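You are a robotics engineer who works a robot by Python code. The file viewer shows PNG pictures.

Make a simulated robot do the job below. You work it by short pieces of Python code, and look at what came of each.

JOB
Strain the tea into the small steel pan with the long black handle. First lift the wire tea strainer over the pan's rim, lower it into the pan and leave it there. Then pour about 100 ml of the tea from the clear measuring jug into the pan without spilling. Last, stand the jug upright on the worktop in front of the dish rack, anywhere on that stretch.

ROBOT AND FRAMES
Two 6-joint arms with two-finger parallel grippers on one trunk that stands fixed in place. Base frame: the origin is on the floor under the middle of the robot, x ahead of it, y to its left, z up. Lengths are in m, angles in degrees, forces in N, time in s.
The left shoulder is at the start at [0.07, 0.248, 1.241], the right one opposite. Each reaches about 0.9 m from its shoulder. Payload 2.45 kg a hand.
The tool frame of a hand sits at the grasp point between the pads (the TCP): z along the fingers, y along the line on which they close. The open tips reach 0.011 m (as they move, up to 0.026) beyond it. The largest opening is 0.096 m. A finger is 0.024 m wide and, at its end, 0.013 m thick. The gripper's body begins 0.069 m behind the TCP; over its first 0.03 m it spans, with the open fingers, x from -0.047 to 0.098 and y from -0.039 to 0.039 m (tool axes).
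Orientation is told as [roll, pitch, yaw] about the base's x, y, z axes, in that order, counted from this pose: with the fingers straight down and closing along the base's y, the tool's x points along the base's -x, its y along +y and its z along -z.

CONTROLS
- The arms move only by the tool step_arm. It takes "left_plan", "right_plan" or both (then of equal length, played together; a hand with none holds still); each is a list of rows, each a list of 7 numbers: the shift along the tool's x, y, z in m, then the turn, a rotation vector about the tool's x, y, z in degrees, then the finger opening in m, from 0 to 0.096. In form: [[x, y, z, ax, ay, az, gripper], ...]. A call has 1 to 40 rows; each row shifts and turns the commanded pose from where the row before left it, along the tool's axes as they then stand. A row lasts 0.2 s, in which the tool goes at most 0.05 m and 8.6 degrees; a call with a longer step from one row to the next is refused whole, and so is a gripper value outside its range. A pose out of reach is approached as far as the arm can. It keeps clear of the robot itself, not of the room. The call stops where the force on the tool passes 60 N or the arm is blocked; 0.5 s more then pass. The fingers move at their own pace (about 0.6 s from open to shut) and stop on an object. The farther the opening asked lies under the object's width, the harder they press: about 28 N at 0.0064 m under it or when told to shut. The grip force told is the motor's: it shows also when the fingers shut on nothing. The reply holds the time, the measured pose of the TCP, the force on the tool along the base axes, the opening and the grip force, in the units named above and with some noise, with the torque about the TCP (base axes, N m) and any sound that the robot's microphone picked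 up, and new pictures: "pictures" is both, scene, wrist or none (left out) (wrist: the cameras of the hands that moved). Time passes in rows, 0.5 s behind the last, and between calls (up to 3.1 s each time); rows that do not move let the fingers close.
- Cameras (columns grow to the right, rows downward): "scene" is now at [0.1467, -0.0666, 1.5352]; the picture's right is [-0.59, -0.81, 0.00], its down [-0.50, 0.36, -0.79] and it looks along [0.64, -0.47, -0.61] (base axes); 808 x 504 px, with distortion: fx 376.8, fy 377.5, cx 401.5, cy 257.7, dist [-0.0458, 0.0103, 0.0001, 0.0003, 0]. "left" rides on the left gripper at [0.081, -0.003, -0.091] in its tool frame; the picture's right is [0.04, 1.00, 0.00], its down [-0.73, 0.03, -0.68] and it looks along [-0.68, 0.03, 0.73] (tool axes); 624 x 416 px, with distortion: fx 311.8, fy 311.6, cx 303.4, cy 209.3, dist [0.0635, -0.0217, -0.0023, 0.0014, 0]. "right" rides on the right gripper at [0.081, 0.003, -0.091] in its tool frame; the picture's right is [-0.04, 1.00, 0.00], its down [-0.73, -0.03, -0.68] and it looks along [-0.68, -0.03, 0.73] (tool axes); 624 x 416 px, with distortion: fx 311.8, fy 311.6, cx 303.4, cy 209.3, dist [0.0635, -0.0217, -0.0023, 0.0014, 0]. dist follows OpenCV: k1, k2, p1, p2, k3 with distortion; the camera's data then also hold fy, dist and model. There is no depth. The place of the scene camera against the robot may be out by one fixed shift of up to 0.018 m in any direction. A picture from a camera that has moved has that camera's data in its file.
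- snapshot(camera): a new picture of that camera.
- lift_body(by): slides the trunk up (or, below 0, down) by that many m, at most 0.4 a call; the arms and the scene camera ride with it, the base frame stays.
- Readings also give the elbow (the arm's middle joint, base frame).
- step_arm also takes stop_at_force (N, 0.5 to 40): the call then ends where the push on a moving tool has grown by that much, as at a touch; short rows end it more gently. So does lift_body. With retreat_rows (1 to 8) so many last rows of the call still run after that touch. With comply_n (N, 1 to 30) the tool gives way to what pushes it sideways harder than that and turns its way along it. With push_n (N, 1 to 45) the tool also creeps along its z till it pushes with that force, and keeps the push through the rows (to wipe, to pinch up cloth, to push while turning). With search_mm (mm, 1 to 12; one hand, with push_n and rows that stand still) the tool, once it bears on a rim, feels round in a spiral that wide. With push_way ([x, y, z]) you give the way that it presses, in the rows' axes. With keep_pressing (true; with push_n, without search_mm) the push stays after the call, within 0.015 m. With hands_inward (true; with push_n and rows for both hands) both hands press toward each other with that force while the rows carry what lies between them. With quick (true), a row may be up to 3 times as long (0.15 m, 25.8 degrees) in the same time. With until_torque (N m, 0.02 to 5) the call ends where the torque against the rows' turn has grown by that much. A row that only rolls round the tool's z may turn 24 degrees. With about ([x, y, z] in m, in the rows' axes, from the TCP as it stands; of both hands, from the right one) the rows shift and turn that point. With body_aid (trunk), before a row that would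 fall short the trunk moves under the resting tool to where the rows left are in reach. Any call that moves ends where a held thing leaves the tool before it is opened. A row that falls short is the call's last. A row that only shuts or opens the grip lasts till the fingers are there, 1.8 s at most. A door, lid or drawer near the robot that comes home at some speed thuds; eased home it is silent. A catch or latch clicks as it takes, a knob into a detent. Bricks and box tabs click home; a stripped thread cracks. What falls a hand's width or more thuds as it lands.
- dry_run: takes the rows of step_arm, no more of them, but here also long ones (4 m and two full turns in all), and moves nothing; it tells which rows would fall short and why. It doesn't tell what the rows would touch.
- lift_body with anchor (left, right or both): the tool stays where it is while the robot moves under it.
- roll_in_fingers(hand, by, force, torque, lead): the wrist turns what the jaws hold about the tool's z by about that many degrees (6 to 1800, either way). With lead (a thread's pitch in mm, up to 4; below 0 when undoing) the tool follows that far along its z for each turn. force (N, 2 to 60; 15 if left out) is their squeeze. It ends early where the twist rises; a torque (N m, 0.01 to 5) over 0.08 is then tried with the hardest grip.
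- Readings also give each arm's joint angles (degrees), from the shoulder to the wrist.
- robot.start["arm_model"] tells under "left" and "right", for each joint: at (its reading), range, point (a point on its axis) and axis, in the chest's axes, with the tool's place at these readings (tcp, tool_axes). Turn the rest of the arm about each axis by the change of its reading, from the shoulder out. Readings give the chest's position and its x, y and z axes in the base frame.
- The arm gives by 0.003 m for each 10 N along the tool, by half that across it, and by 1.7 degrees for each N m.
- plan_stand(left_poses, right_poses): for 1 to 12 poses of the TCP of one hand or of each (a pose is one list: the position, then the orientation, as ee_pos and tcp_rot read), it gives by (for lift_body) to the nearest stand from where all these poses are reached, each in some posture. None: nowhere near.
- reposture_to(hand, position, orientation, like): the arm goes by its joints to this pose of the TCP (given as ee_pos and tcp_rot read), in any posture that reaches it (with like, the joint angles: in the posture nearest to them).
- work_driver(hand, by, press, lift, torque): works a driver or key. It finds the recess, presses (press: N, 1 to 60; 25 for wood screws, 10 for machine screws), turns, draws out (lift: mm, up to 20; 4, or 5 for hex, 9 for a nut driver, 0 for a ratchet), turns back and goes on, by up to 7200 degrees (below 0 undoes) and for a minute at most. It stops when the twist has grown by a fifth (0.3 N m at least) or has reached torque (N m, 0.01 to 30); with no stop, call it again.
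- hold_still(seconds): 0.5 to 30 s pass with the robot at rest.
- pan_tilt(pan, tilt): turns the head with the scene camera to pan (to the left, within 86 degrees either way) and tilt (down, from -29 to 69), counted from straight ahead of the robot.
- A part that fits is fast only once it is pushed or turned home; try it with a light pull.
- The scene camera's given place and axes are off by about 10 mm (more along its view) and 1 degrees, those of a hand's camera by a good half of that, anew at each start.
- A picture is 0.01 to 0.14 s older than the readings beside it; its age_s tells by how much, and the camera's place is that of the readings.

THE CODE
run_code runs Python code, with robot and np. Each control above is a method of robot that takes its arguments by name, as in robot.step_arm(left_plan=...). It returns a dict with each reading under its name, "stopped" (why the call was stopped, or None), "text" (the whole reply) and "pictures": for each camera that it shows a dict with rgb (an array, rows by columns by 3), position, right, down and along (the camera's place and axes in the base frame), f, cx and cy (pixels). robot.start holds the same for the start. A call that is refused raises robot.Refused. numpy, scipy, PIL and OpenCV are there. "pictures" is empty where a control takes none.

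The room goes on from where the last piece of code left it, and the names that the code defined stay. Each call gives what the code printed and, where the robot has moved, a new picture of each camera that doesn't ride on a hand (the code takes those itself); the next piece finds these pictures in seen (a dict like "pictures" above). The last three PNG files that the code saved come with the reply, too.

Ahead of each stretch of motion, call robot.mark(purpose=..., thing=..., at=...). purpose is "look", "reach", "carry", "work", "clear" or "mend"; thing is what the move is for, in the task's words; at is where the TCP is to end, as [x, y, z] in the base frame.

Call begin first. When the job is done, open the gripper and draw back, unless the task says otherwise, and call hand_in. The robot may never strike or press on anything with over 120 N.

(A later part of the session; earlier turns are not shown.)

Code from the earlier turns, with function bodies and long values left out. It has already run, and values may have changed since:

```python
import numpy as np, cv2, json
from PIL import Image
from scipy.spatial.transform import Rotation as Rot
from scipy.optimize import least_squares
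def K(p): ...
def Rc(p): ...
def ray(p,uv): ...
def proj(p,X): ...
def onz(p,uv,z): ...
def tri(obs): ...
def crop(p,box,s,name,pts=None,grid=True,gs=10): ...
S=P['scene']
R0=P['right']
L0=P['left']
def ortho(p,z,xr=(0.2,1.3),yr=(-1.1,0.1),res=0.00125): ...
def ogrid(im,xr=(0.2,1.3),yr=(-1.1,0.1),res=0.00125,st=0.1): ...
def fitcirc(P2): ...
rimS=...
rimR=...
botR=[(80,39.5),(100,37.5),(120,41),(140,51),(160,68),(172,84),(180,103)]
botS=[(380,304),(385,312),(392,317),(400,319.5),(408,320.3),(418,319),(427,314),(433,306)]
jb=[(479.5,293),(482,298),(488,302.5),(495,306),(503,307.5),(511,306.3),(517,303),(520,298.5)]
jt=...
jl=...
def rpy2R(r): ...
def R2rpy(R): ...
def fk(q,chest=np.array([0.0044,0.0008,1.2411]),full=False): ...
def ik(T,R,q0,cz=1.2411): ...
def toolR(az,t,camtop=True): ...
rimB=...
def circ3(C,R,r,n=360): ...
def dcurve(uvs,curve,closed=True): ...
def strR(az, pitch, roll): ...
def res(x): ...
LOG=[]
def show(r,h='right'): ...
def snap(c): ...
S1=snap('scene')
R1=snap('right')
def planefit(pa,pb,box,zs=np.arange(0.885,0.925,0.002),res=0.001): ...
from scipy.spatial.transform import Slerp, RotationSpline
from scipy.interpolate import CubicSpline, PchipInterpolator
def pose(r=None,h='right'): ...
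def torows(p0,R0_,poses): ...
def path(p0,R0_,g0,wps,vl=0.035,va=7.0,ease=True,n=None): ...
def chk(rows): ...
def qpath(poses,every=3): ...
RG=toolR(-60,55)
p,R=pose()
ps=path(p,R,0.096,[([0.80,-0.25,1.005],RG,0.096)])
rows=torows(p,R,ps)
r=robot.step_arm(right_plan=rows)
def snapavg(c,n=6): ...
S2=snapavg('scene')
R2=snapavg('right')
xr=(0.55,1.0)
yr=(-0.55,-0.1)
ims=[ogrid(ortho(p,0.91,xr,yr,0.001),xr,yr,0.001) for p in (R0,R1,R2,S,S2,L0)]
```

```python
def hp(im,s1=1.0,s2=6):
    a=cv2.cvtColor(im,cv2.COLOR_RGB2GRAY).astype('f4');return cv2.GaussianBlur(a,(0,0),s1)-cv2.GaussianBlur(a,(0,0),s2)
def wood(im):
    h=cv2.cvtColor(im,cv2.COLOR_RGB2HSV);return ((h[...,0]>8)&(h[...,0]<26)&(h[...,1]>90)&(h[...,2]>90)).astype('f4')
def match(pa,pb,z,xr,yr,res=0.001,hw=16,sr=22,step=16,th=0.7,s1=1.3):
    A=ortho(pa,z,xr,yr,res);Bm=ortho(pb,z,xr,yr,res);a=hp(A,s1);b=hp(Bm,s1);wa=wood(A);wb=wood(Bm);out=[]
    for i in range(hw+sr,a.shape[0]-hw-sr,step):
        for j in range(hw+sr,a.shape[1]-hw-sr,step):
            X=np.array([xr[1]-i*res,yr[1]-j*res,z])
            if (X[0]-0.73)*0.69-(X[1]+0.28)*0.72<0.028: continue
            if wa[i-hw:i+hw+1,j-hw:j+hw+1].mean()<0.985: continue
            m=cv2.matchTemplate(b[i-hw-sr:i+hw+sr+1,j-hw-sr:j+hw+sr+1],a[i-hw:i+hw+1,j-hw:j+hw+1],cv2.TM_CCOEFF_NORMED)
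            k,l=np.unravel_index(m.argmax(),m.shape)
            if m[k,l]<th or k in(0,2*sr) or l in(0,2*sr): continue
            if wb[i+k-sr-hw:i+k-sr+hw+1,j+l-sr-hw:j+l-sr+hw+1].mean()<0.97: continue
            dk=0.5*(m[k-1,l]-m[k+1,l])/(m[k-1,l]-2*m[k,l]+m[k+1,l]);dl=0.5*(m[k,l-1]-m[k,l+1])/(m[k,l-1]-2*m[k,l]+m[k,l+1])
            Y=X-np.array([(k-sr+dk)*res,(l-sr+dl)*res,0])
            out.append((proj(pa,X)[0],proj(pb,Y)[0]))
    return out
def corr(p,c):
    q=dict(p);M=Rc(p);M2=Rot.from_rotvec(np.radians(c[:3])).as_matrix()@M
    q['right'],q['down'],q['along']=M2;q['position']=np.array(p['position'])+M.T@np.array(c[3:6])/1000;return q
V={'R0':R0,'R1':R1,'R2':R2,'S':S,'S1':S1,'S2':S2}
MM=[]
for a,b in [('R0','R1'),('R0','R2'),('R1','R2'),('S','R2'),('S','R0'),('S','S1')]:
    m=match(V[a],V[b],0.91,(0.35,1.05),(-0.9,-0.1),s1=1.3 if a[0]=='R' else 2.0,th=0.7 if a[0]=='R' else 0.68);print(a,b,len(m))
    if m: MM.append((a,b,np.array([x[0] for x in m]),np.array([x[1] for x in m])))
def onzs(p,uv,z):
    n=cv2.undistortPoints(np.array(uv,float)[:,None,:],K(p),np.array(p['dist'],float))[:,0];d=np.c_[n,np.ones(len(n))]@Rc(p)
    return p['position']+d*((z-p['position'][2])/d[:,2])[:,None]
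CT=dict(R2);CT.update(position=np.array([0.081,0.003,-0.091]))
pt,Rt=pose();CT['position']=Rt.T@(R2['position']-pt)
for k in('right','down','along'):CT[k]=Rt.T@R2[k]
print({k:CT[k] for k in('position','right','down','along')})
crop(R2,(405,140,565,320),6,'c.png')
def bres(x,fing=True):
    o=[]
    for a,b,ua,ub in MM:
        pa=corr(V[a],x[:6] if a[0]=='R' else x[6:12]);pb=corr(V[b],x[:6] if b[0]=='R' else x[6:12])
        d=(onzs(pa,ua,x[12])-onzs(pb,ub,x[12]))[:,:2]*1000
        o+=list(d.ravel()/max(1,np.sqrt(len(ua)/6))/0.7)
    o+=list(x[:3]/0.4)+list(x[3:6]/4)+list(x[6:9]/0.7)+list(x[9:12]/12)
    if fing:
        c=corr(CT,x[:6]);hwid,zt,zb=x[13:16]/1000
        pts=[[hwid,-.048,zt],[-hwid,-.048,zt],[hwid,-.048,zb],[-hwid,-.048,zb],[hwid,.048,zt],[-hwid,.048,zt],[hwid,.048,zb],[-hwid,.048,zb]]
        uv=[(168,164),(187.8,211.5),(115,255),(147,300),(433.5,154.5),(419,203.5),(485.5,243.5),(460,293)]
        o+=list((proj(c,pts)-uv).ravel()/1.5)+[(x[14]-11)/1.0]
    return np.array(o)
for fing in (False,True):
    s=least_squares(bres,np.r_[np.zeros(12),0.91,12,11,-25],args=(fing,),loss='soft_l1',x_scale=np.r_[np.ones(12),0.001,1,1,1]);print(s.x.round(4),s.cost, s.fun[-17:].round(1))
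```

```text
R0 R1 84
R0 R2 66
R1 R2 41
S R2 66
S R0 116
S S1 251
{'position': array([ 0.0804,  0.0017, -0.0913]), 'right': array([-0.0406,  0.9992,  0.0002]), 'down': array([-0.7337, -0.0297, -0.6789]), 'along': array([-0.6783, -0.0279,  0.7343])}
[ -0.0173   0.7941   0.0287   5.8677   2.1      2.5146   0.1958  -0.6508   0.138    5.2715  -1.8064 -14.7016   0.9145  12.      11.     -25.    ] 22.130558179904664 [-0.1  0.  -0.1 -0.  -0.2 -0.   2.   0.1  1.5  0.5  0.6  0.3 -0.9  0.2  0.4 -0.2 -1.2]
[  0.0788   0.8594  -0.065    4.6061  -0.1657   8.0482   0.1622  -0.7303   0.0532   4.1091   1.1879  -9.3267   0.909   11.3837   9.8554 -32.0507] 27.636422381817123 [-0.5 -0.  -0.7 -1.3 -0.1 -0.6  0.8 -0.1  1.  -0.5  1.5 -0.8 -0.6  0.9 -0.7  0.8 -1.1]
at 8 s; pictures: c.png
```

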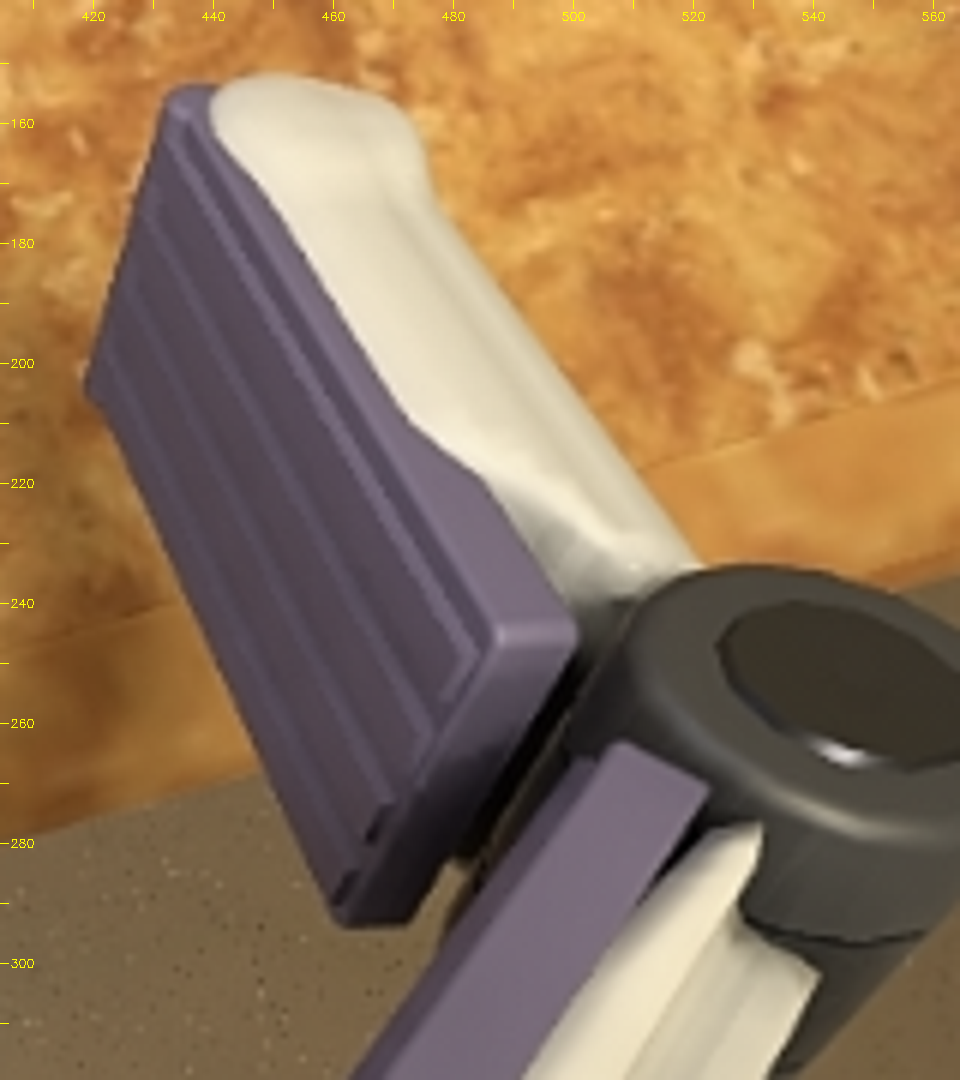

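```python
cal=s.x.copy();CH=cal[:6];CS=cal[6:12];ZT=cal[12]
def H(p):return corr(p,CH)
def SC(p):return corr(p,CS)
def px(box,sc,pts): return [((a/sc)+box[0]-0.5,(b/sc)+box[1]-0.5) for a,b in pts]
rim2=px((185,0),4,[(172,280),(185,195),(240,103),(320,42),(420,20),(520,45),(595,110),(635,190),(643,260),(628,350),(585,435),(500,503),(400,520),(300,497),(225,437),(185,360)])
wl2=px((185,0),4,[(245,605),(178,778),(130,900),(62,1065)]);wr2=px((185,0),4,[(315,635),(262,780),(215,915),(152,1085)])
end2=px((185,0),4,[(90,1137)])[0]
rim1=px((205,270),8,[(120,460),(150,395),(250,340),(340,310),(430,303),(520,320),(580,365),(586,410),(550,470),(470,530),(380,565),(280,576),(190,560),(135,520)])
def res(x):
    C=x[:3];R=strR(*x[3:6]);r,L,w1,w2=x[6:10];o=[]
    cc=circ3(C,R,r)
    o+=list(dcurve(rimB,proj(H(R0),cc))*0.5)+list(dcurve(rim1,proj(H(R1),cc))*0.5)+list(dcurve(rim2,proj(H(R2),cc)))
    e=C-R[:,0]*L+R[:,2]*x[10]
    o+=list(proj(H(R0),e)[0]-(345.8,215.5))+list(proj(H(R1),e)[0]-(356.8,291.5))+list(proj(H(R2),e)[0]-end2)
    for sg,w in((1,wl2),(-1,wr2)):
        c=np.array([C-R[:,0]*l+R[:,2]*x[10]+sg*R[:,1]*np.interp(l,[0.05,0.14],[w1,w2])/2 for l in np.linspace(0.04,0.15,12)])
        o+=list(dcurve(w,proj(H(R2),c),False))
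    o+=[(x[10]+0.002)*500]
    return np.array(o)
sf=least_squares(res,[0.85,-0.327,0.95,-86,16,0,0.035,0.145,0.008,0.013,-0.002],x_scale=[.01,.01,.01,5,5,5,.01,.01,.01,.01,.01]);print(sf.x,sf.fun.round(1))
xs=sf.x;BC=xs[:3];SR=strR(*xs[3:6]);print('end',BC-SR[:,0]*xs[7]+SR[:,2]*xs[10],'ZT',ZT)
# pan again
rimS1=px((360,160),8,[(120,545),(140,490),(200,440),(290,408),(380,398),(480,405),(560,440),(620,650),(540,680),(440,700),(340,699),(250,678),(170,635),(130,590)])
def res2(x):
    cc=circ3(x[:3],np.eye(3),x[3])
    return np.r_[dcurve(rimR,proj(H(R0),cc)),dcurve(rimS,proj(SC(S),cc)),dcurve(rimS1,proj(SC(S1),cc))]
sp=least_squares(res2,[0.64,-0.467,0.985,0.069],loss='soft_l1');print('pan rim',sp.x,sp.fun.round(1))
print('pan base',fitcirc([onz(H(R0),u,ZT+0.004) for u in botR]),fitcirc([onz(SC(S),u,ZT+0.004) for u in botS]))
flo=px((0,25),5,[(312,175),(298,240),(318,340),(370,425),(440,497),(520,555),(620,600),(720,616),(815,597)])
print('pan floor',[fitcirc([onz(H(R0),u,z) for u in flo]) for z in (ZT+.002,ZT+.005,ZT+.008)])
print('pan handle hole',tri([(SC(S),(417.5,218.3)),(H(R0),(26.7,247.5)),(SC(S1),(419.5,169.5))]))
print('spout',tri([(SC(S),(440.3,281)),(H(R0),(4.8,78.5)),(SC(S1),(445.5,229.5))]))
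```

```text
[  0.8584  -0.3301   0.9447 -83.6301  14.2983   1.8019   0.0367   0.1442   0.0119   0.0153  -0.0006] [-0.4 -0.   0.1  0.2  0.1 -0.  -0.1 -0.4 -0.5 -0.4 -0.6 -0.7 -0.3  0.2 -0.4 -0.2 -0.2 -0.1  0.  -0.2 -0.6 -0.5 -0.3 -0.3 -0.2 -0.4 -0.2  0.2  0.   0.5  0.5
  0.4 -0.1 -0.2 -0.7 -0.6  0.7  1.2 -0.2 -0.1  0.  -0.3  0.7 -0.2  1.  -0.4 -0.6 -1.2 -0.  -0.1 -0.   0.6 -0.2  0.2 -0.   0.5  0.7]
end [ 0.8429 -0.1913  0.9085] ZT 0.9089633206671281
pan rim [ 0.6399 -0.4643  0.9783  0.0699] [-0.5 -0.1  0.2  0.   0.3  0.8  0.5  0.8 -0.2 -0.4 -0.2  2.3  0.9 -0.  -0.2 -0.1 -0.1 -0.1 -0.3 -1.2 -0.2 -0.1 -0.  -0.1 -0.3 -0.2 -0.5 -0.4 -0.2 -0.1  0.1
  0.4 -0.7  1.  -0.3 -0.3 -0.2 -0.2 -0.3 -0.3]
pan base (array([ 0.6378, -0.4624]), np.float64(0.0644), np.float64(0.0002)) (array([ 0.638, -0.463]), np.float64(0.0637), np.float64(0.0003))
pan floor [(array([ 0.6402, -0.4655]), np.float64(0.0643), np.float64(0.0003)), (array([ 0.6389, -0.4637]), np.float64(0.0638), np.float64(0.0003)), (array([ 0.6377, -0.4618]), np.float64(0.0633), np.float64(0.0003))]
pan handle hole (array([ 0.7843, -0.6084,  1.0115]), [0.0005035172276636587, 0.00036341248320880285, 0.0005099328519090457])
spout (array([ 0.5888, -0.5193,  0.9791]), [0.0006026531288805661, 0.0006508893060784344, 0.0005520869773103715])
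at 8 s; pictures: none, as the robot has not moved
```

```python
def ext(w): 
    L=0.065;y0=0.0065;return 0.026-(L-np.sqrt(L*L-(w/2-y0)**2))
print(ext(0.096),ext(0.06),ext(0.016))
def tcp_from_far(F,w,R=RG): return np.array(F)+R[:,1]*w/2-R[:,2]*ext(w)+R[:,0]*0.012
print(RG)
E=BC-SR[:,0]*xs[7];u=SR[:,0]*[1,1,0];u/=np.linalg.norm(u);nn=np.array([-u[1],u[0],0])
F0=E+0.052*u+0.019*nn;F0[2]=0.9145
T0=tcp_from_far(F0,0.096);print(F0,T0)
p,R=pose()
ps=path(p,R,0.096,[(T0+[0,0,0.035],RG,0.096),(T0,RG,0.096)],vl=0.012)
rows=torows(p,R,ps);chk(rows);qpath(ps)
d=robot.dry_run(right_plan=rows)['text'];print(d)
if 'every row is in reach' in d:
    r=robot.step_arm(right_plan=rows);show(r)
    R3=snapavg('right');Image.fromarray(R3['rgb']).resize((1248,832),Image.LANCZOS).save('a.png')
```

```text
0.011027492441656513 0.021603217736354565 0.025982690002799975
[[ 0.2868 -0.866   0.4096]
 [-0.4967 -0.5    -0.7094]
 [ 0.8192 -0.     -0.5736]]
[ 0.8675 -0.2408  0.9145] [ 0.8249 -0.2629  0.9307]
rows 10 max shift 0.012 turn 0.1
0 [ 0.802 -0.251  1.003] [111. -13.   0.  43. -56. -62. -82.] err 0.0 elbow [ 0.42 -0.16  1.21]
3 [ 0.821 -0.261  0.981] [104. -12.   0.  30. -56. -65. -87.] err 0.0 elbow [ 0.43 -0.17  1.16]
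6 [ 0.825 -0.263  0.952] [ 99. -11.   0.  25. -57. -65. -87.] err 0.0 elbow [ 0.44 -0.17  1.13]
9 [ 0.825 -0.263  0.931] [ 96. -11.   0.  24. -58. -65. -86.] err 0.0 elbow [ 0.44 -0.17  1.11]
every row is in reach
t 11.2 stopped None
  ee_pos [0.8245, -0.2629, 0.9315];  tcp_rot [-0.2, 54.9, 119.7];  contact_force [0.7, -0.4, -0.2];  moment [0.02, 0.02, -0.01];  gripper_width 0.0961;  grasp_force 0.0;  joint angles [99.7, -11.5, 0.0, 30.1, -58.3, -62.7, -82.5];  elbow [0.4369, -0.1734, 1.1352];
  | right joints allow a turn about the tool's z of: [250.0, -90.0]
  | trunk travel left (down, up): [-0.585, 0.255]
  | chest position: [0.0066, 0.0002, 1.1018]
  | head pan, tilt: [-36.2, 37.7]
at 11 s; pictures: scene, a.png
```

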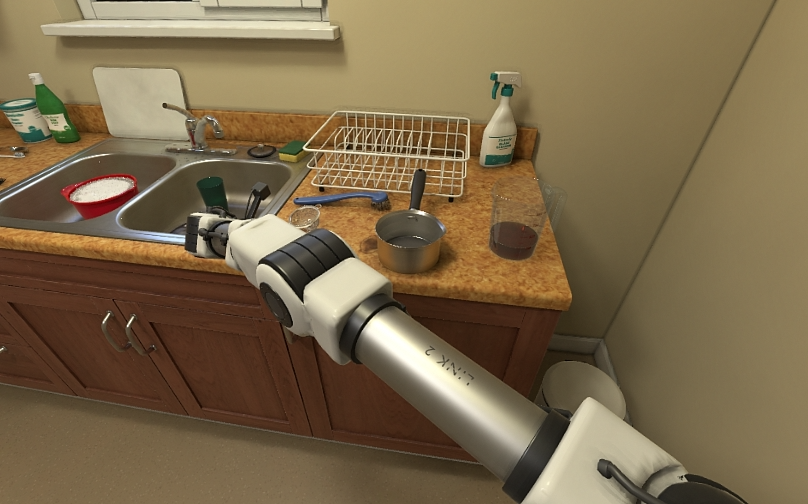

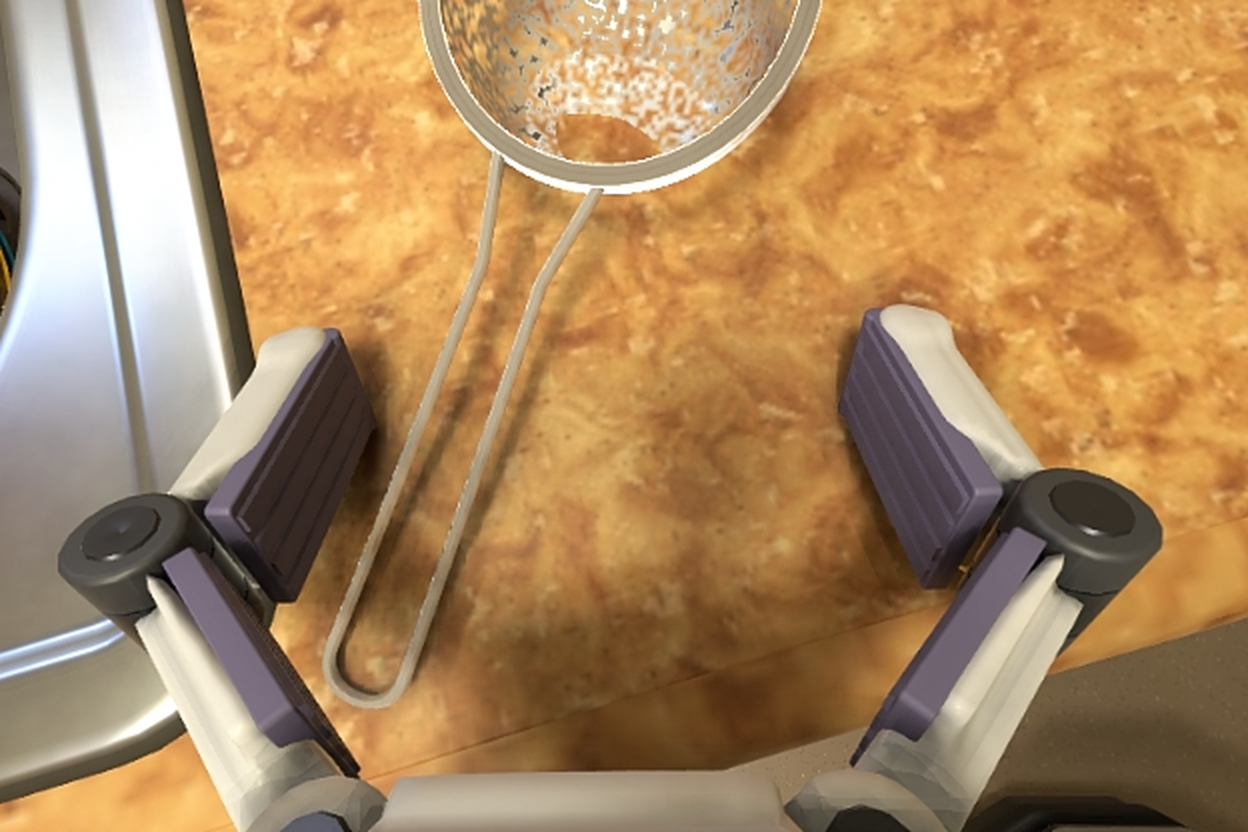

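```python
V['R3']=R3
for a,b in [('R2','R3'),('R0','R3')]:
    m=match(V[a],V[b],0.91,(0.65,1.0),(-0.5,-0.1),res=0.0007,step=12,s1=1.3 if a=='R2' else 2);print(a,b,len(m))
    if m: MM.append((a,b,np.array([x[0] for x in m]),np.array([x[1] for x in m])))
for fing in (False,True):
    s=least_squares(bres,np.r_[np.zeros(12),0.91,12,11,-25],args=(fing,),loss='soft_l1',x_scale=np.r_[np.ones(12),0.001,1,1,1]);print(s.x.round(4),s.cost)
    c=corr(R3,s.x[:6]);p,R=pose()
    # pad corner from the ray and the known opening
    for uv,y in (((187.8,211.5),-0.048),((419,203.5),0.048)):
        o,d=ray(c,uv);k=(y-(o-p)@R[:,1])/(d@R[:,1]);X=o+k*d;print('corner',X,'above top %.4f'%(X[2]-s.x[12]),R.T@(X-p))
cal=s.x.copy();CH=cal[:6];CS=cal[6:12];ZT=cal[12]
print(tri([(H(R2),end2),(H(R3),(179.5,353)),(H(R0),(345.8,215.5))]))
print('kink',tri([(H(R2),(245.8,150.5)),(H(R3),(240.5,133))]),tri([(H(R2),(263.5,157)),(H(R3),(269.5,141))]))
```

```text
R2 R3 138
R0 R3 133
[ -0.1059   0.5831   0.1946   4.7185   2.9449   2.7983   0.2447  -0.4716   0.2841   7.2249  -3.1374 -14.0101   0.9148  12.      11.     -25.    ] 44.48176549693011
corner [ 0.8655 -0.2379  0.9156] above top 0.0008 [-0.0138 -0.048   0.0082]
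corner [ 0.7823 -0.2857  0.9197] above top 0.0049 [-0.0103  0.048   0.0057]
[ -0.0611   0.6628   0.0588   4.1651   1.5737   6.4105   0.2434  -0.5891   0.1787   5.5285  -1.2574 -10.6747   0.9113  11.3545   7.8028 -34.2726] 51.65615669869547
corner [ 0.8664 -0.2394  0.9144] above top 0.0031 [-0.0138 -0.048   0.0103]
corner [ 0.7835 -0.2878  0.914 ] above top 0.0027 [-0.0136  0.048   0.011 ]
(array([ 0.8394, -0.1911,  0.9132]), [0.0008872477947971008, 0.0006269506965188127, 0.0004259846876667849])
kink (array([ 0.8613, -0.2776,  0.9228]), [0.00020927952197404703, 0.00020927952197390397]) (array([ 0.8416, -0.274 ,  0.9424]), [0.00010409185816887653, 0.00010409185816925559])
at 11 s; pictures: none, as the robot has not moved
```

```python
p,R=pose()
Fa=p-R[:,1]*0.048+R[:,2]*ext(0.096)-R[:,0]*0.012
Fb=np.array([0.820,-0.252,Fa[2]]);print(Fa,Fb)
ws=[0.084,0.070,0.056,0.042,0.030,0.020,0.016]
ps=[]
gs=[0.096]+ws[:-1]+[0.011,0.011]
for i,g in enumerate(gs):
    w=ws[min(i,len(ws)-1)];k=(0.096-w)/0.08
    ps.append((tcp_from_far(Fa+(Fb-Fa)*k,w,R),R,g))
rows=torows(p,R,ps);print(np.array(rows))
r=robot.step_arm(right_plan=rows);show(r)
R4=snapavg('right');Image.fromarray(R4['rgb']).resize((1248,832),Image.LANCZOS).save('a.png')
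```

```text
[ 0.8672 -0.2408  0.9154] [ 0.82   -0.252   0.9154]
[[-0.0012  0.001  -0.0061  0.      0.      0.      0.096 ]
 [-0.0014  0.0011 -0.006   0.      0.      0.      0.084 ]
 [-0.0014  0.0011 -0.0049  0.      0.      0.      0.07  ]
 [-0.0014  0.0011 -0.004   0.      0.      0.      0.056 ]
 [-0.0012  0.001  -0.0028  0.      0.      0.      0.042 ]
 [-0.001   0.0008 -0.0019  0.      0.      0.      0.03  ]
 [-0.0004  0.0003 -0.0006  0.      0.      0.      0.02  ]
 [ 0.      0.      0.      0.      0.      0.      0.011 ]
 [ 0.      0.      0.      0.      0.      0.      0.011 ]]
t 14.9 stopped None
  ee_pos [0.8068, -0.2426, 0.9398];  tcp_rot [-0.3, 54.8, 119.8];  contact_force [0.1, 0.2, -0.4];  moment [0.01, 0.0, 0.0];  gripper_width 0.0182;  grasp_force 27.6;  joint angles [105.5, -13.8, 0.0, 41.0, -58.5, -60.9, -76.9];  elbow [0.4323, -0.1564, 1.1708];
  | right joints allow a turn about the tool's z of: [250.0, -90.0]
  | trunk travel left (down, up): [-0.585, 0.255]
  | chest position: [0.0066, 0.0003, 1.1018]
  | head pan, tilt: [-36.2, 37.7]
at 15 s; pictures: scene, a.png
```

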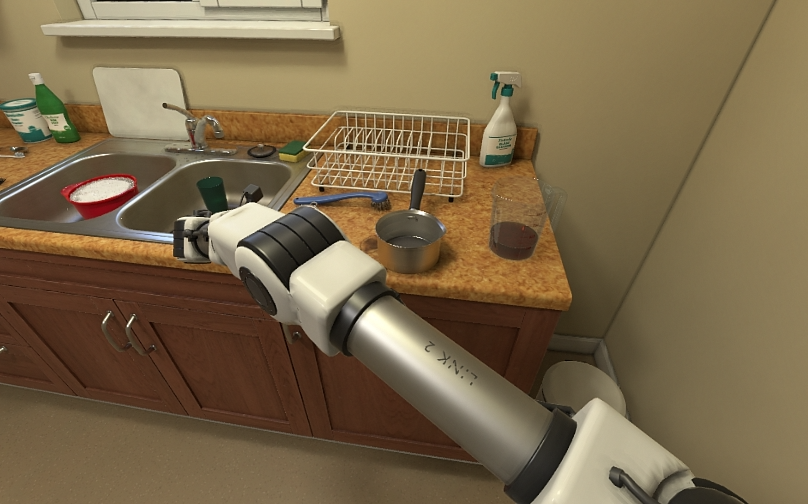

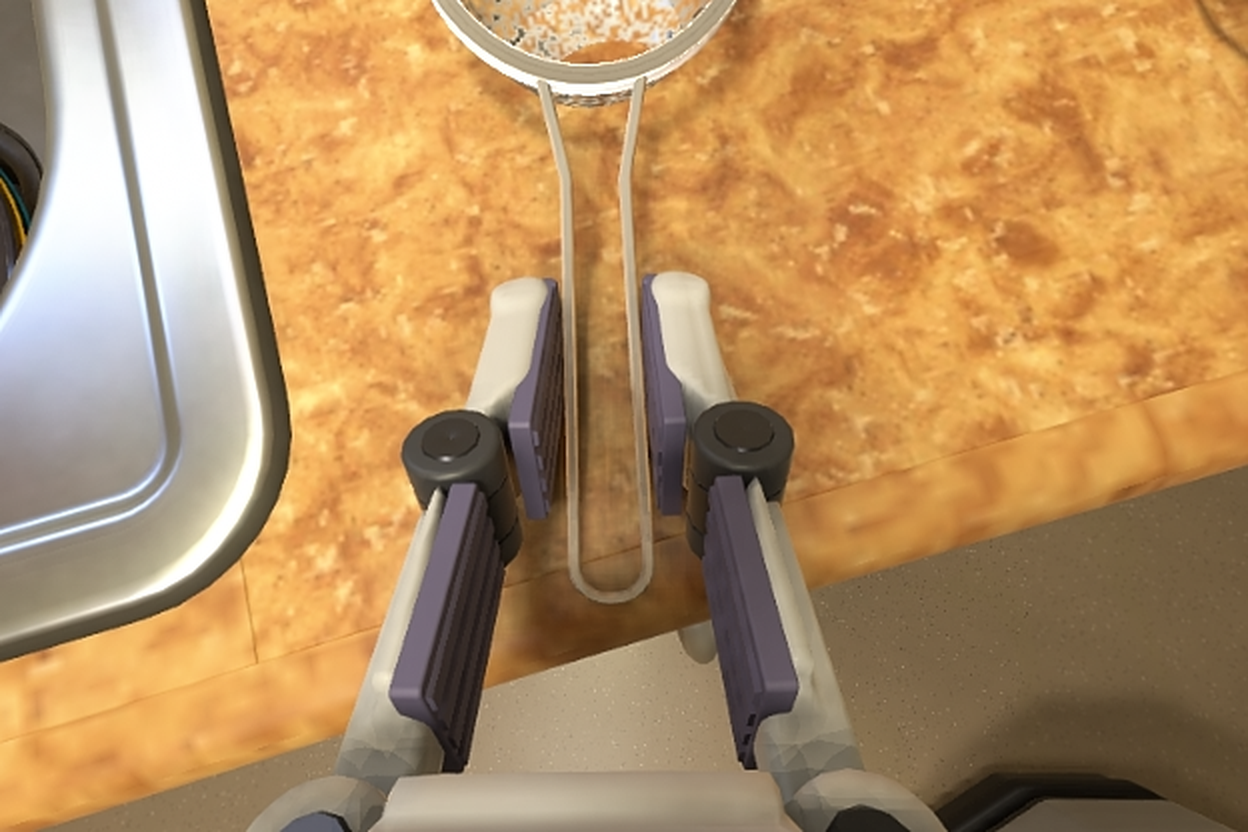

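```python
# refit strainer's size with the final calibration, adding the close view
rim3=px((0,0),2,[(417,0),(428,60),(465,125),(520,170),(600,189),(680,175),(750,125),(800,60),(822,0)])
def res(x):
    C=x[:3];R=strR(*x[3:6]);r,L=x[6:8];o=[]
    cc=circ3(C,R,r)
    o+=list(dcurve(rimB,proj(H(R0),cc))*0.5)+list(dcurve(rim1,proj(H(R1),cc))*0.5)+list(dcurve(rim2,proj(H(R2),cc)))+list(dcurve(rim3,proj(H(R3),cc))*0.5)
    e=C-R[:,0]*L-R[:,2]*0.0015
    o+=list(proj(H(R0),e)[0]-(345.8,215.5))+list(proj(H(R1),e)[0]-(356.8,291.5))+list(proj(H(R2),e)[0]-end2)+list(proj(H(R3),e)[0]-(179.5,353))
    return np.array(o)
sf=least_squares(res,xs[:8],x_scale=[.01,.01,.01,5,5,5,.01,.01]);print(sf.x,np.abs(sf.fun).max());xs2=sf.x
rS,LS=xs2[6:8]
crop(R4,(200,0,400,320),4,'a.png')
rim4=px((0,0),2,[(433,0),(460,35),(500,63),(545,80),(595,85),(645,77),(690,53),(725,20),(738,0)])
def res(x):
    C=x[:3];R=strR(*x[3:6]);e=C-R[:,0]*LS-R[:,2]*0.0015
    return np.r_[dcurve(rim4,proj(H(R4),circ3(C,R,rS))),proj(H(R4),e)[0]-(305,301),(e[2]-ZT-0.0013)*500,(C[2]-xs2[2])*300,x[5]/2]
sg=least_squares(res,[0.856,-0.33,0.946,-60,14,0],x_scale=[.01,.01,.01,5,5,5]);print(sg.x,sg.fun.round(1))
p,R=pose();Cin=R.T@(sg.x[:3]-p);Rin=R.T@strR(*sg.x[3:6]);print(Cin,Rin)
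sp=least_squares(res2,[0.64,-0.467,0.985,0.069],loss='soft_l1');print('pan rim',sp.x);PAN=sp.x.copy()
print('pan floor',[fitcirc([onz(H(R0),u,z) for u in flo]) for z in (ZT+.002,ZT+.005,ZT+.008)])
```

```text
[  0.8572  -0.3284   0.9469 -82.7355  13.7639   1.477    0.0366   0.1434] 1.5631963277549517
[  0.8571  -0.3305   0.9477 -59.6376  13.5911   1.3629] [ 0.4  0.8 -0.3 -0.8 -0.7  0.5  0.5  0.5 -0.2  0.   0.2 -0.   0.2  0.7]
[0.0648 0.0004 0.0782] [[ 0.7523  0.01    0.6588]
 [-0.0061 -0.9997  0.0222]
 [ 0.6588 -0.0207 -0.752 ]]
pan rim [ 0.6403 -0.4638  0.9801  0.0698]
pan floor [(array([ 0.64  , -0.4645]), np.float64(0.0643), np.float64(0.0004)), (array([ 0.6387, -0.4627]), np.float64(0.0637), np.float64(0.0004)), (array([ 0.6375, -0.4608]), np.float64(0.0632), np.float64(0.0004))]
at 15 s; pictures: a.png
```

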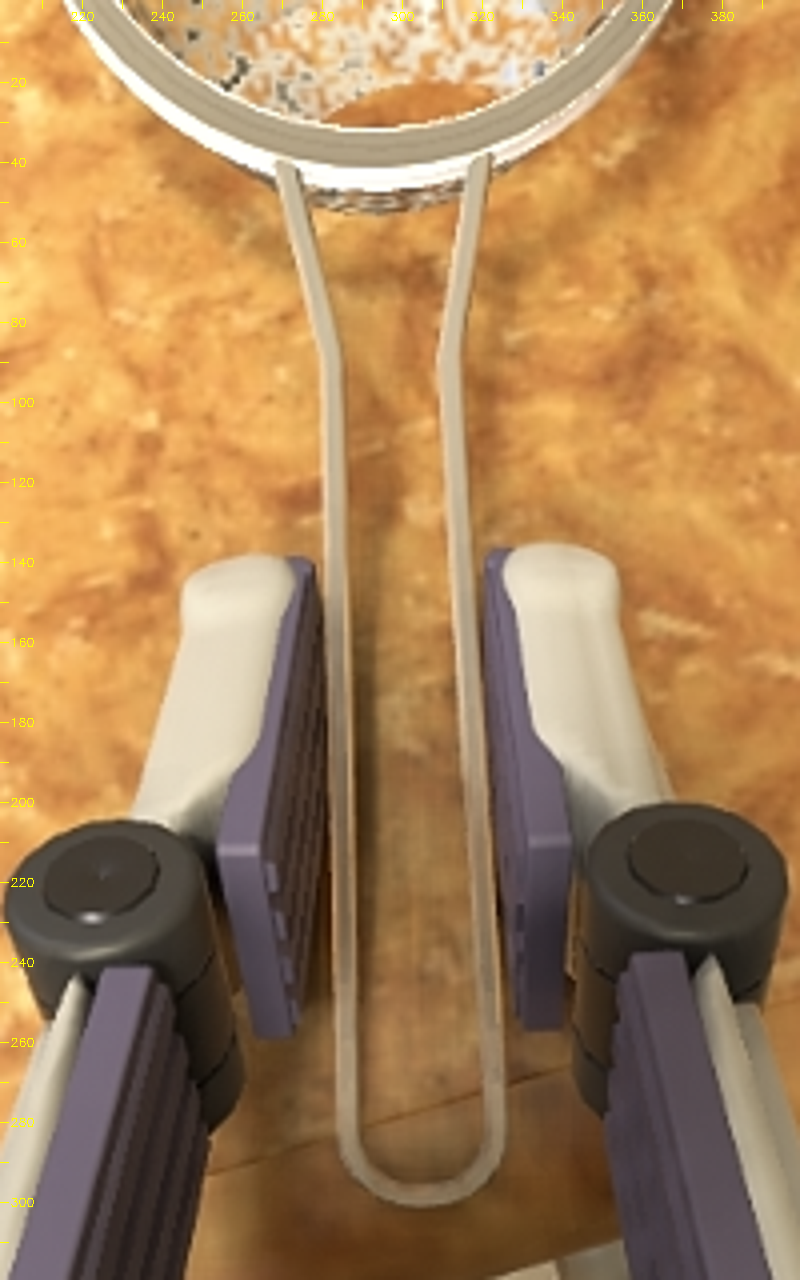

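```python
S4=snapavg('scene',12)
def enh(p,box,s,name,lo=None,hi=None,pts=None):
    x0,y0,x1,y1=box;a=p['rgb'].astype('f4');sub=a[y0:y1,x0:x1]
    lo=np.percentile(sub,1,axis=(0,1)) if lo is None else lo;hi=np.percentile(sub,99.5,axis=(0,1)) if hi is None else hi
    b=np.clip((a-lo)/(hi-lo),0,1)*255;crop(b.astype('u1'),box,s,name,pts)
enh(S4,(480,165,580,270),10,'a.png')
b=S4['rgb'].astype('f4');rat=b[...,2]/(b[...,0]+1);g=np.clip((rat-0.2)/0.65,0,1)*255
crop(np.dstack([g]*3).astype('u1'),(480,165,580,270),10,'b.png')
b=S['rgb'].astype('f4');rat=b[...,2]/(b[...,0]+1);g=np.clip((rat-0.2)/0.65,0,1)*255
crop(np.dstack([g]*3).astype('u1'),(465,215,565,320),10,'c.png')
```

```text
at 15 s; pictures: a.png, b.png, c.png
```

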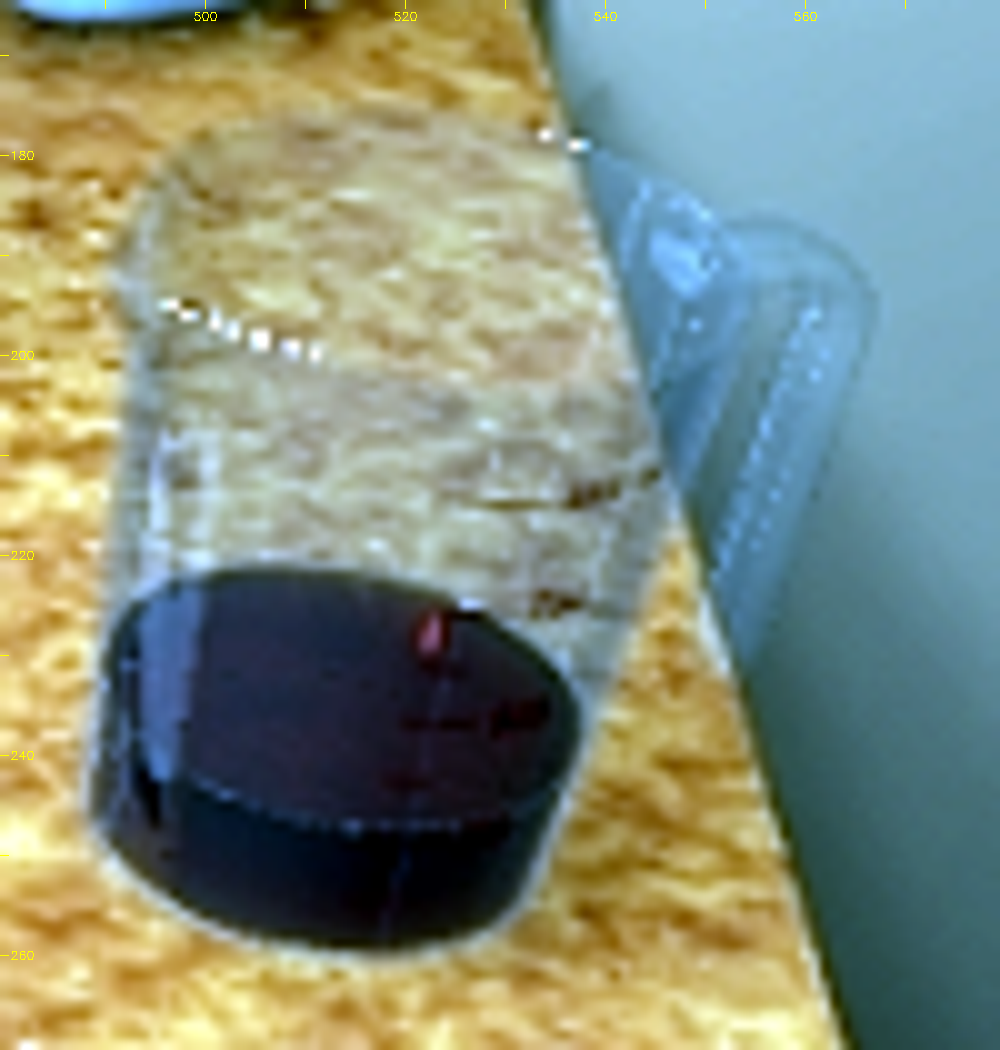

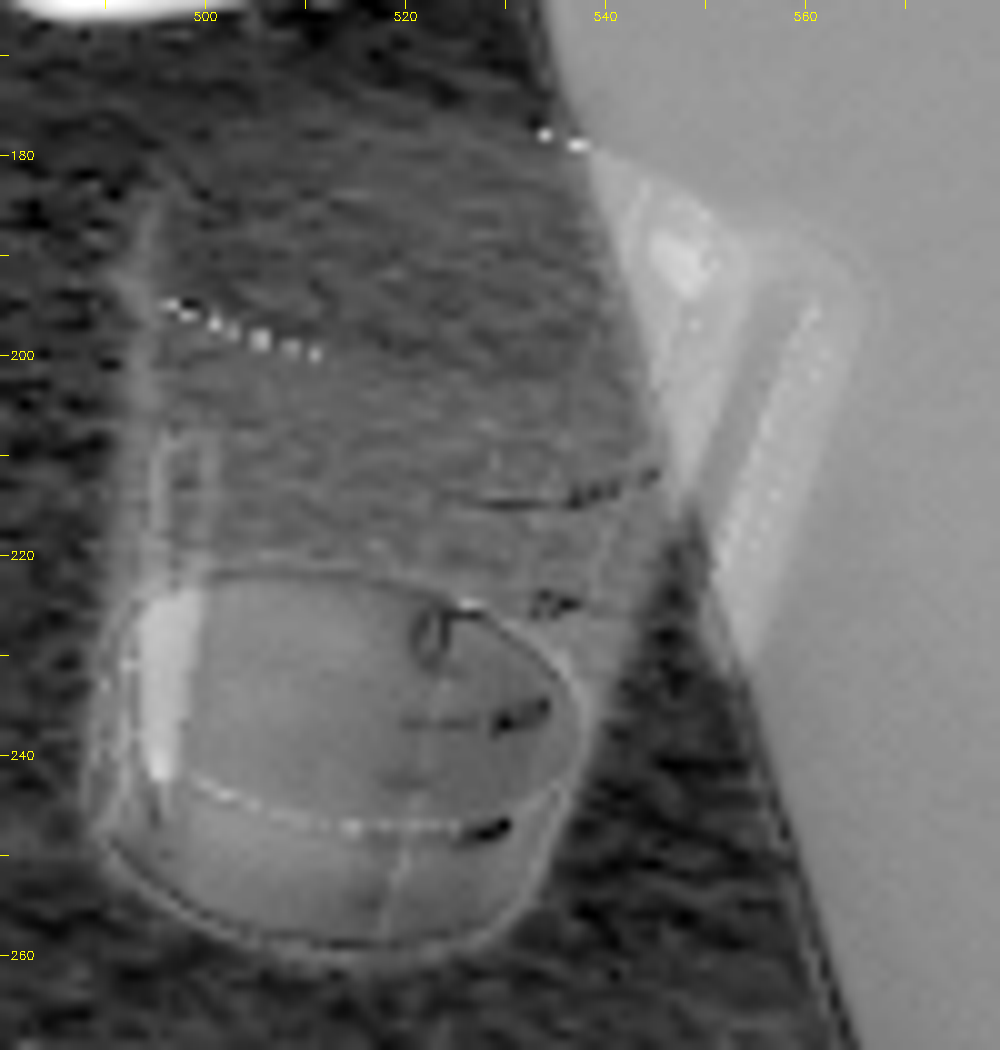

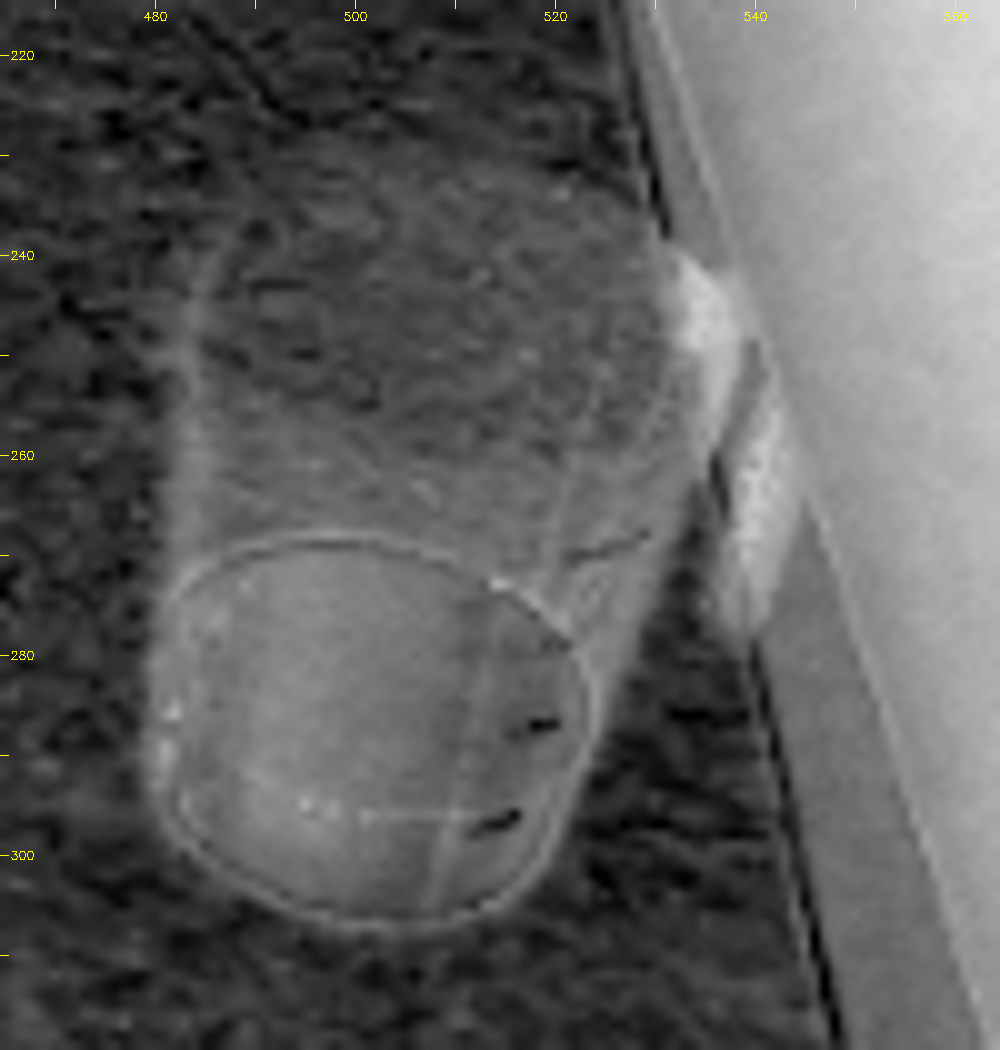

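```python
o4=(480,165)
jb4=px(o4,10,[(85,815),(105,865),(160,912),(250,950),(360,966),(460,953),(520,915)])
jl4=px(o4,10,[(104,670),(125,615),(180,582),(270,567),(370,573),(460,600),(540,645),(580,715),(520,805),(440,826),(350,826),(230,793)])
jt4=px(o4,10,[(260,118),(340,105),(440,108),(545,132),(620,158),(700,200),(745,250),(750,290),(700,340),(620,375),(520,385),(420,375),(318,354),(260,338)])
def resj(x):
    cx,cy,rb,zl,rl,zt,rt=x;I=np.eye(3);o=[]
    for cam,b,l,t in ((SC(S),jb,jl,jt[3:]),(SC(S4),jb4,jl4,jt4)):
        o+=list(dcurve(b,proj(cam,circ3(np.array([cx,cy,ZT+0.002]),I,rb))))
        o+=list(dcurve(l,proj(cam,circ3(np.array([cx,cy,zl]),I,rl))))
        o+=list(dcurve(t,proj(cam,circ3(np.array([cx,cy,zt]),I,rt)))*0.6)
    return np.array(o)
sj=least_squares(resj,[0.53,-0.66,0.05,0.945,0.05,1.05,0.06],loss='soft_l1',x_scale=0.01);print(sj.x,sj.fun.round(1))
J=sj.x.copy()
print('vol',np.pi*(J[4]-0.001)**2*(J[3]-ZT-0.003)*1e6)
print('handle bottom',tri([(SC(S),(537.5,278.2)),(SC(S4),(552,232.7))]))
for nm,uv in (('spout',(490.3,191)),('handle top',(556,187)),('handle corner',(567,194))):
    for z in (J[5]-0.015,J[5]-0.005,J[5]):
        X=onz(SC(S4),uv,z);d=X[:2]-J[:2];print(nm,X,np.linalg.norm(d).round(4),np.degrees(np.arctan2(d[1],d[0])).round(1))
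for z in (J[5]-0.005,J[5]):
    X=onz(SC(S),(480.8,249.5),z);d=X[:2]-J[:2];print('spout S',X,np.linalg.norm(d).round(4),np.degrees(np.arctan2(d[1],d[0])).round(1))
X=onz(SC(S4),(519,252),0.93);
for uv,z in (((517.7,258),0.916),((520.6,246.8),J[3])):
    X=onz(SC(S4),uv,z);d=X[:2]-J[:2];print('scale line',X,np.linalg.norm(d).round(4),np.degrees(np.arctan2(d[1],d[0])).round(1))
# room: wall foot and worktop corners
for nm,uv,z in (('wall corner foot',(597,355),0.0),('wall foot',(618,405),0.0),('top front right',(571,297),ZT),('top back right',(535,163),ZT),('rack foot R',(450,201.5),ZT),('rack foot L',(322,192),ZT),('brush head',(381,208),ZT),('brush end',(297,205),ZT+.005),('spray',(497,166),ZT),('front edge',(440,291),ZT)):
    print(nm,onz(SC(S4),uv,z))
print('wall corner high',ray(SC(S4),(776,2)),ray(SC(S4),(603,340)))
pts=np.r_[circ3(np.array([*J[:2],ZT+.002]),np.eye(3),J[2],80),circ3(np.array([*J[:2],J[3]]),np.eye(3),J[4],80),circ3(np.array([*J[:2],J[5]]),np.eye(3),J[6],80)]
enh(S4,(480,165,580,270),10,'a.png',pts=proj(SC(S4),pts))
Image.fromarray(ogrid(ortho(SC(S4),ZT))).save('b.png')
```

```text
[ 0.5258 -0.6602  0.049   0.9496  0.0501  1.0573  0.0593] [-0.1 -0.2 -0.7 -0.4 -0.2 -0.3 -0.2  0.3 -0.7 -0.1  0.   0.1 -0.2 -0.2  0.  -0.   0.1  0.2  0.1  0.3  0.6  0.2  0.  -0.4 -0.3  0.   0.1  0.4  0.4  0.2  0.5
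  1.9  0.1  0.5  0.3  0.1  0.   0.2  0.3  0.1  0.  -0.1 -0.2  0.   0.2  0.6  0.1 -0.3 -0.2 -0.1 -0.2 -0.1  0.1  0.2 -0.  -0.   0.1  0.  -0.4 -1.1 -0.6 -0.4
 -0.4 -0.1  0.3]
vol 267.5330541269084
handle bottom (array([ 0.5002, -0.7726,  0.9217]), [0.0003218473194376126, 0.00032184731943766767])
spout [ 0.5753 -0.62    1.0423] 0.0638 39.1
spout [ 0.5632 -0.6047  1.0523] 0.067 56.0
spout [ 0.5572 -0.597   1.0573] 0.0706 63.6
handle top [ 0.5082 -0.7474  1.0423] 0.089 -101.4
handle top [ 0.4979 -0.7286  1.0523] 0.0738 -112.1
handle top [ 0.4928 -0.7192  1.0573] 0.0675 -119.2
handle corner [ 0.4767 -0.7401  1.0423] 0.0938 -121.6
handle corner [ 0.4673 -0.7215  1.0523] 0.0847 -133.7
handle corner [ 0.4626 -0.7122  1.0573] 0.0818 -140.6
spout S [ 0.5579 -0.6009  1.0523] 0.0674 61.5
spout S [ 0.5536 -0.5955  1.0573] 0.0705 66.7
scale line [ 0.4888 -0.6397  0.916 ] 0.0423 150.9
scale line [ 0.4856 -0.6346  0.9496] 0.0477 147.4
wall corner foot [ 0.4511 -1.4454  0.    ]
wall foot [ 0.2565 -1.2841  0.    ]
top front right [ 0.3533 -0.6338  0.9113]
top back right [ 0.7809 -1.0791  0.9113]
rack foot R [ 0.7551 -0.6898  0.9113]
rack foot L [ 0.9958 -0.4409  0.9113]
brush head [ 0.8324 -0.5237  0.9113]
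brush end [ 0.9623 -0.3537  0.9163]
spray [ 0.8346 -0.9603  0.9113]
front edge [ 0.5127 -0.4428  0.9113]
wall corner high (array([ 0.1379, -0.0658,  1.4039]), array([ 0.2253, -0.9739, -0.029 ])) (array([ 0.1379, -0.0658,  1.4039]), array([ 0.1665, -0.7165, -0.6774]))
at 15 s; pictures: a.png, b.png
```

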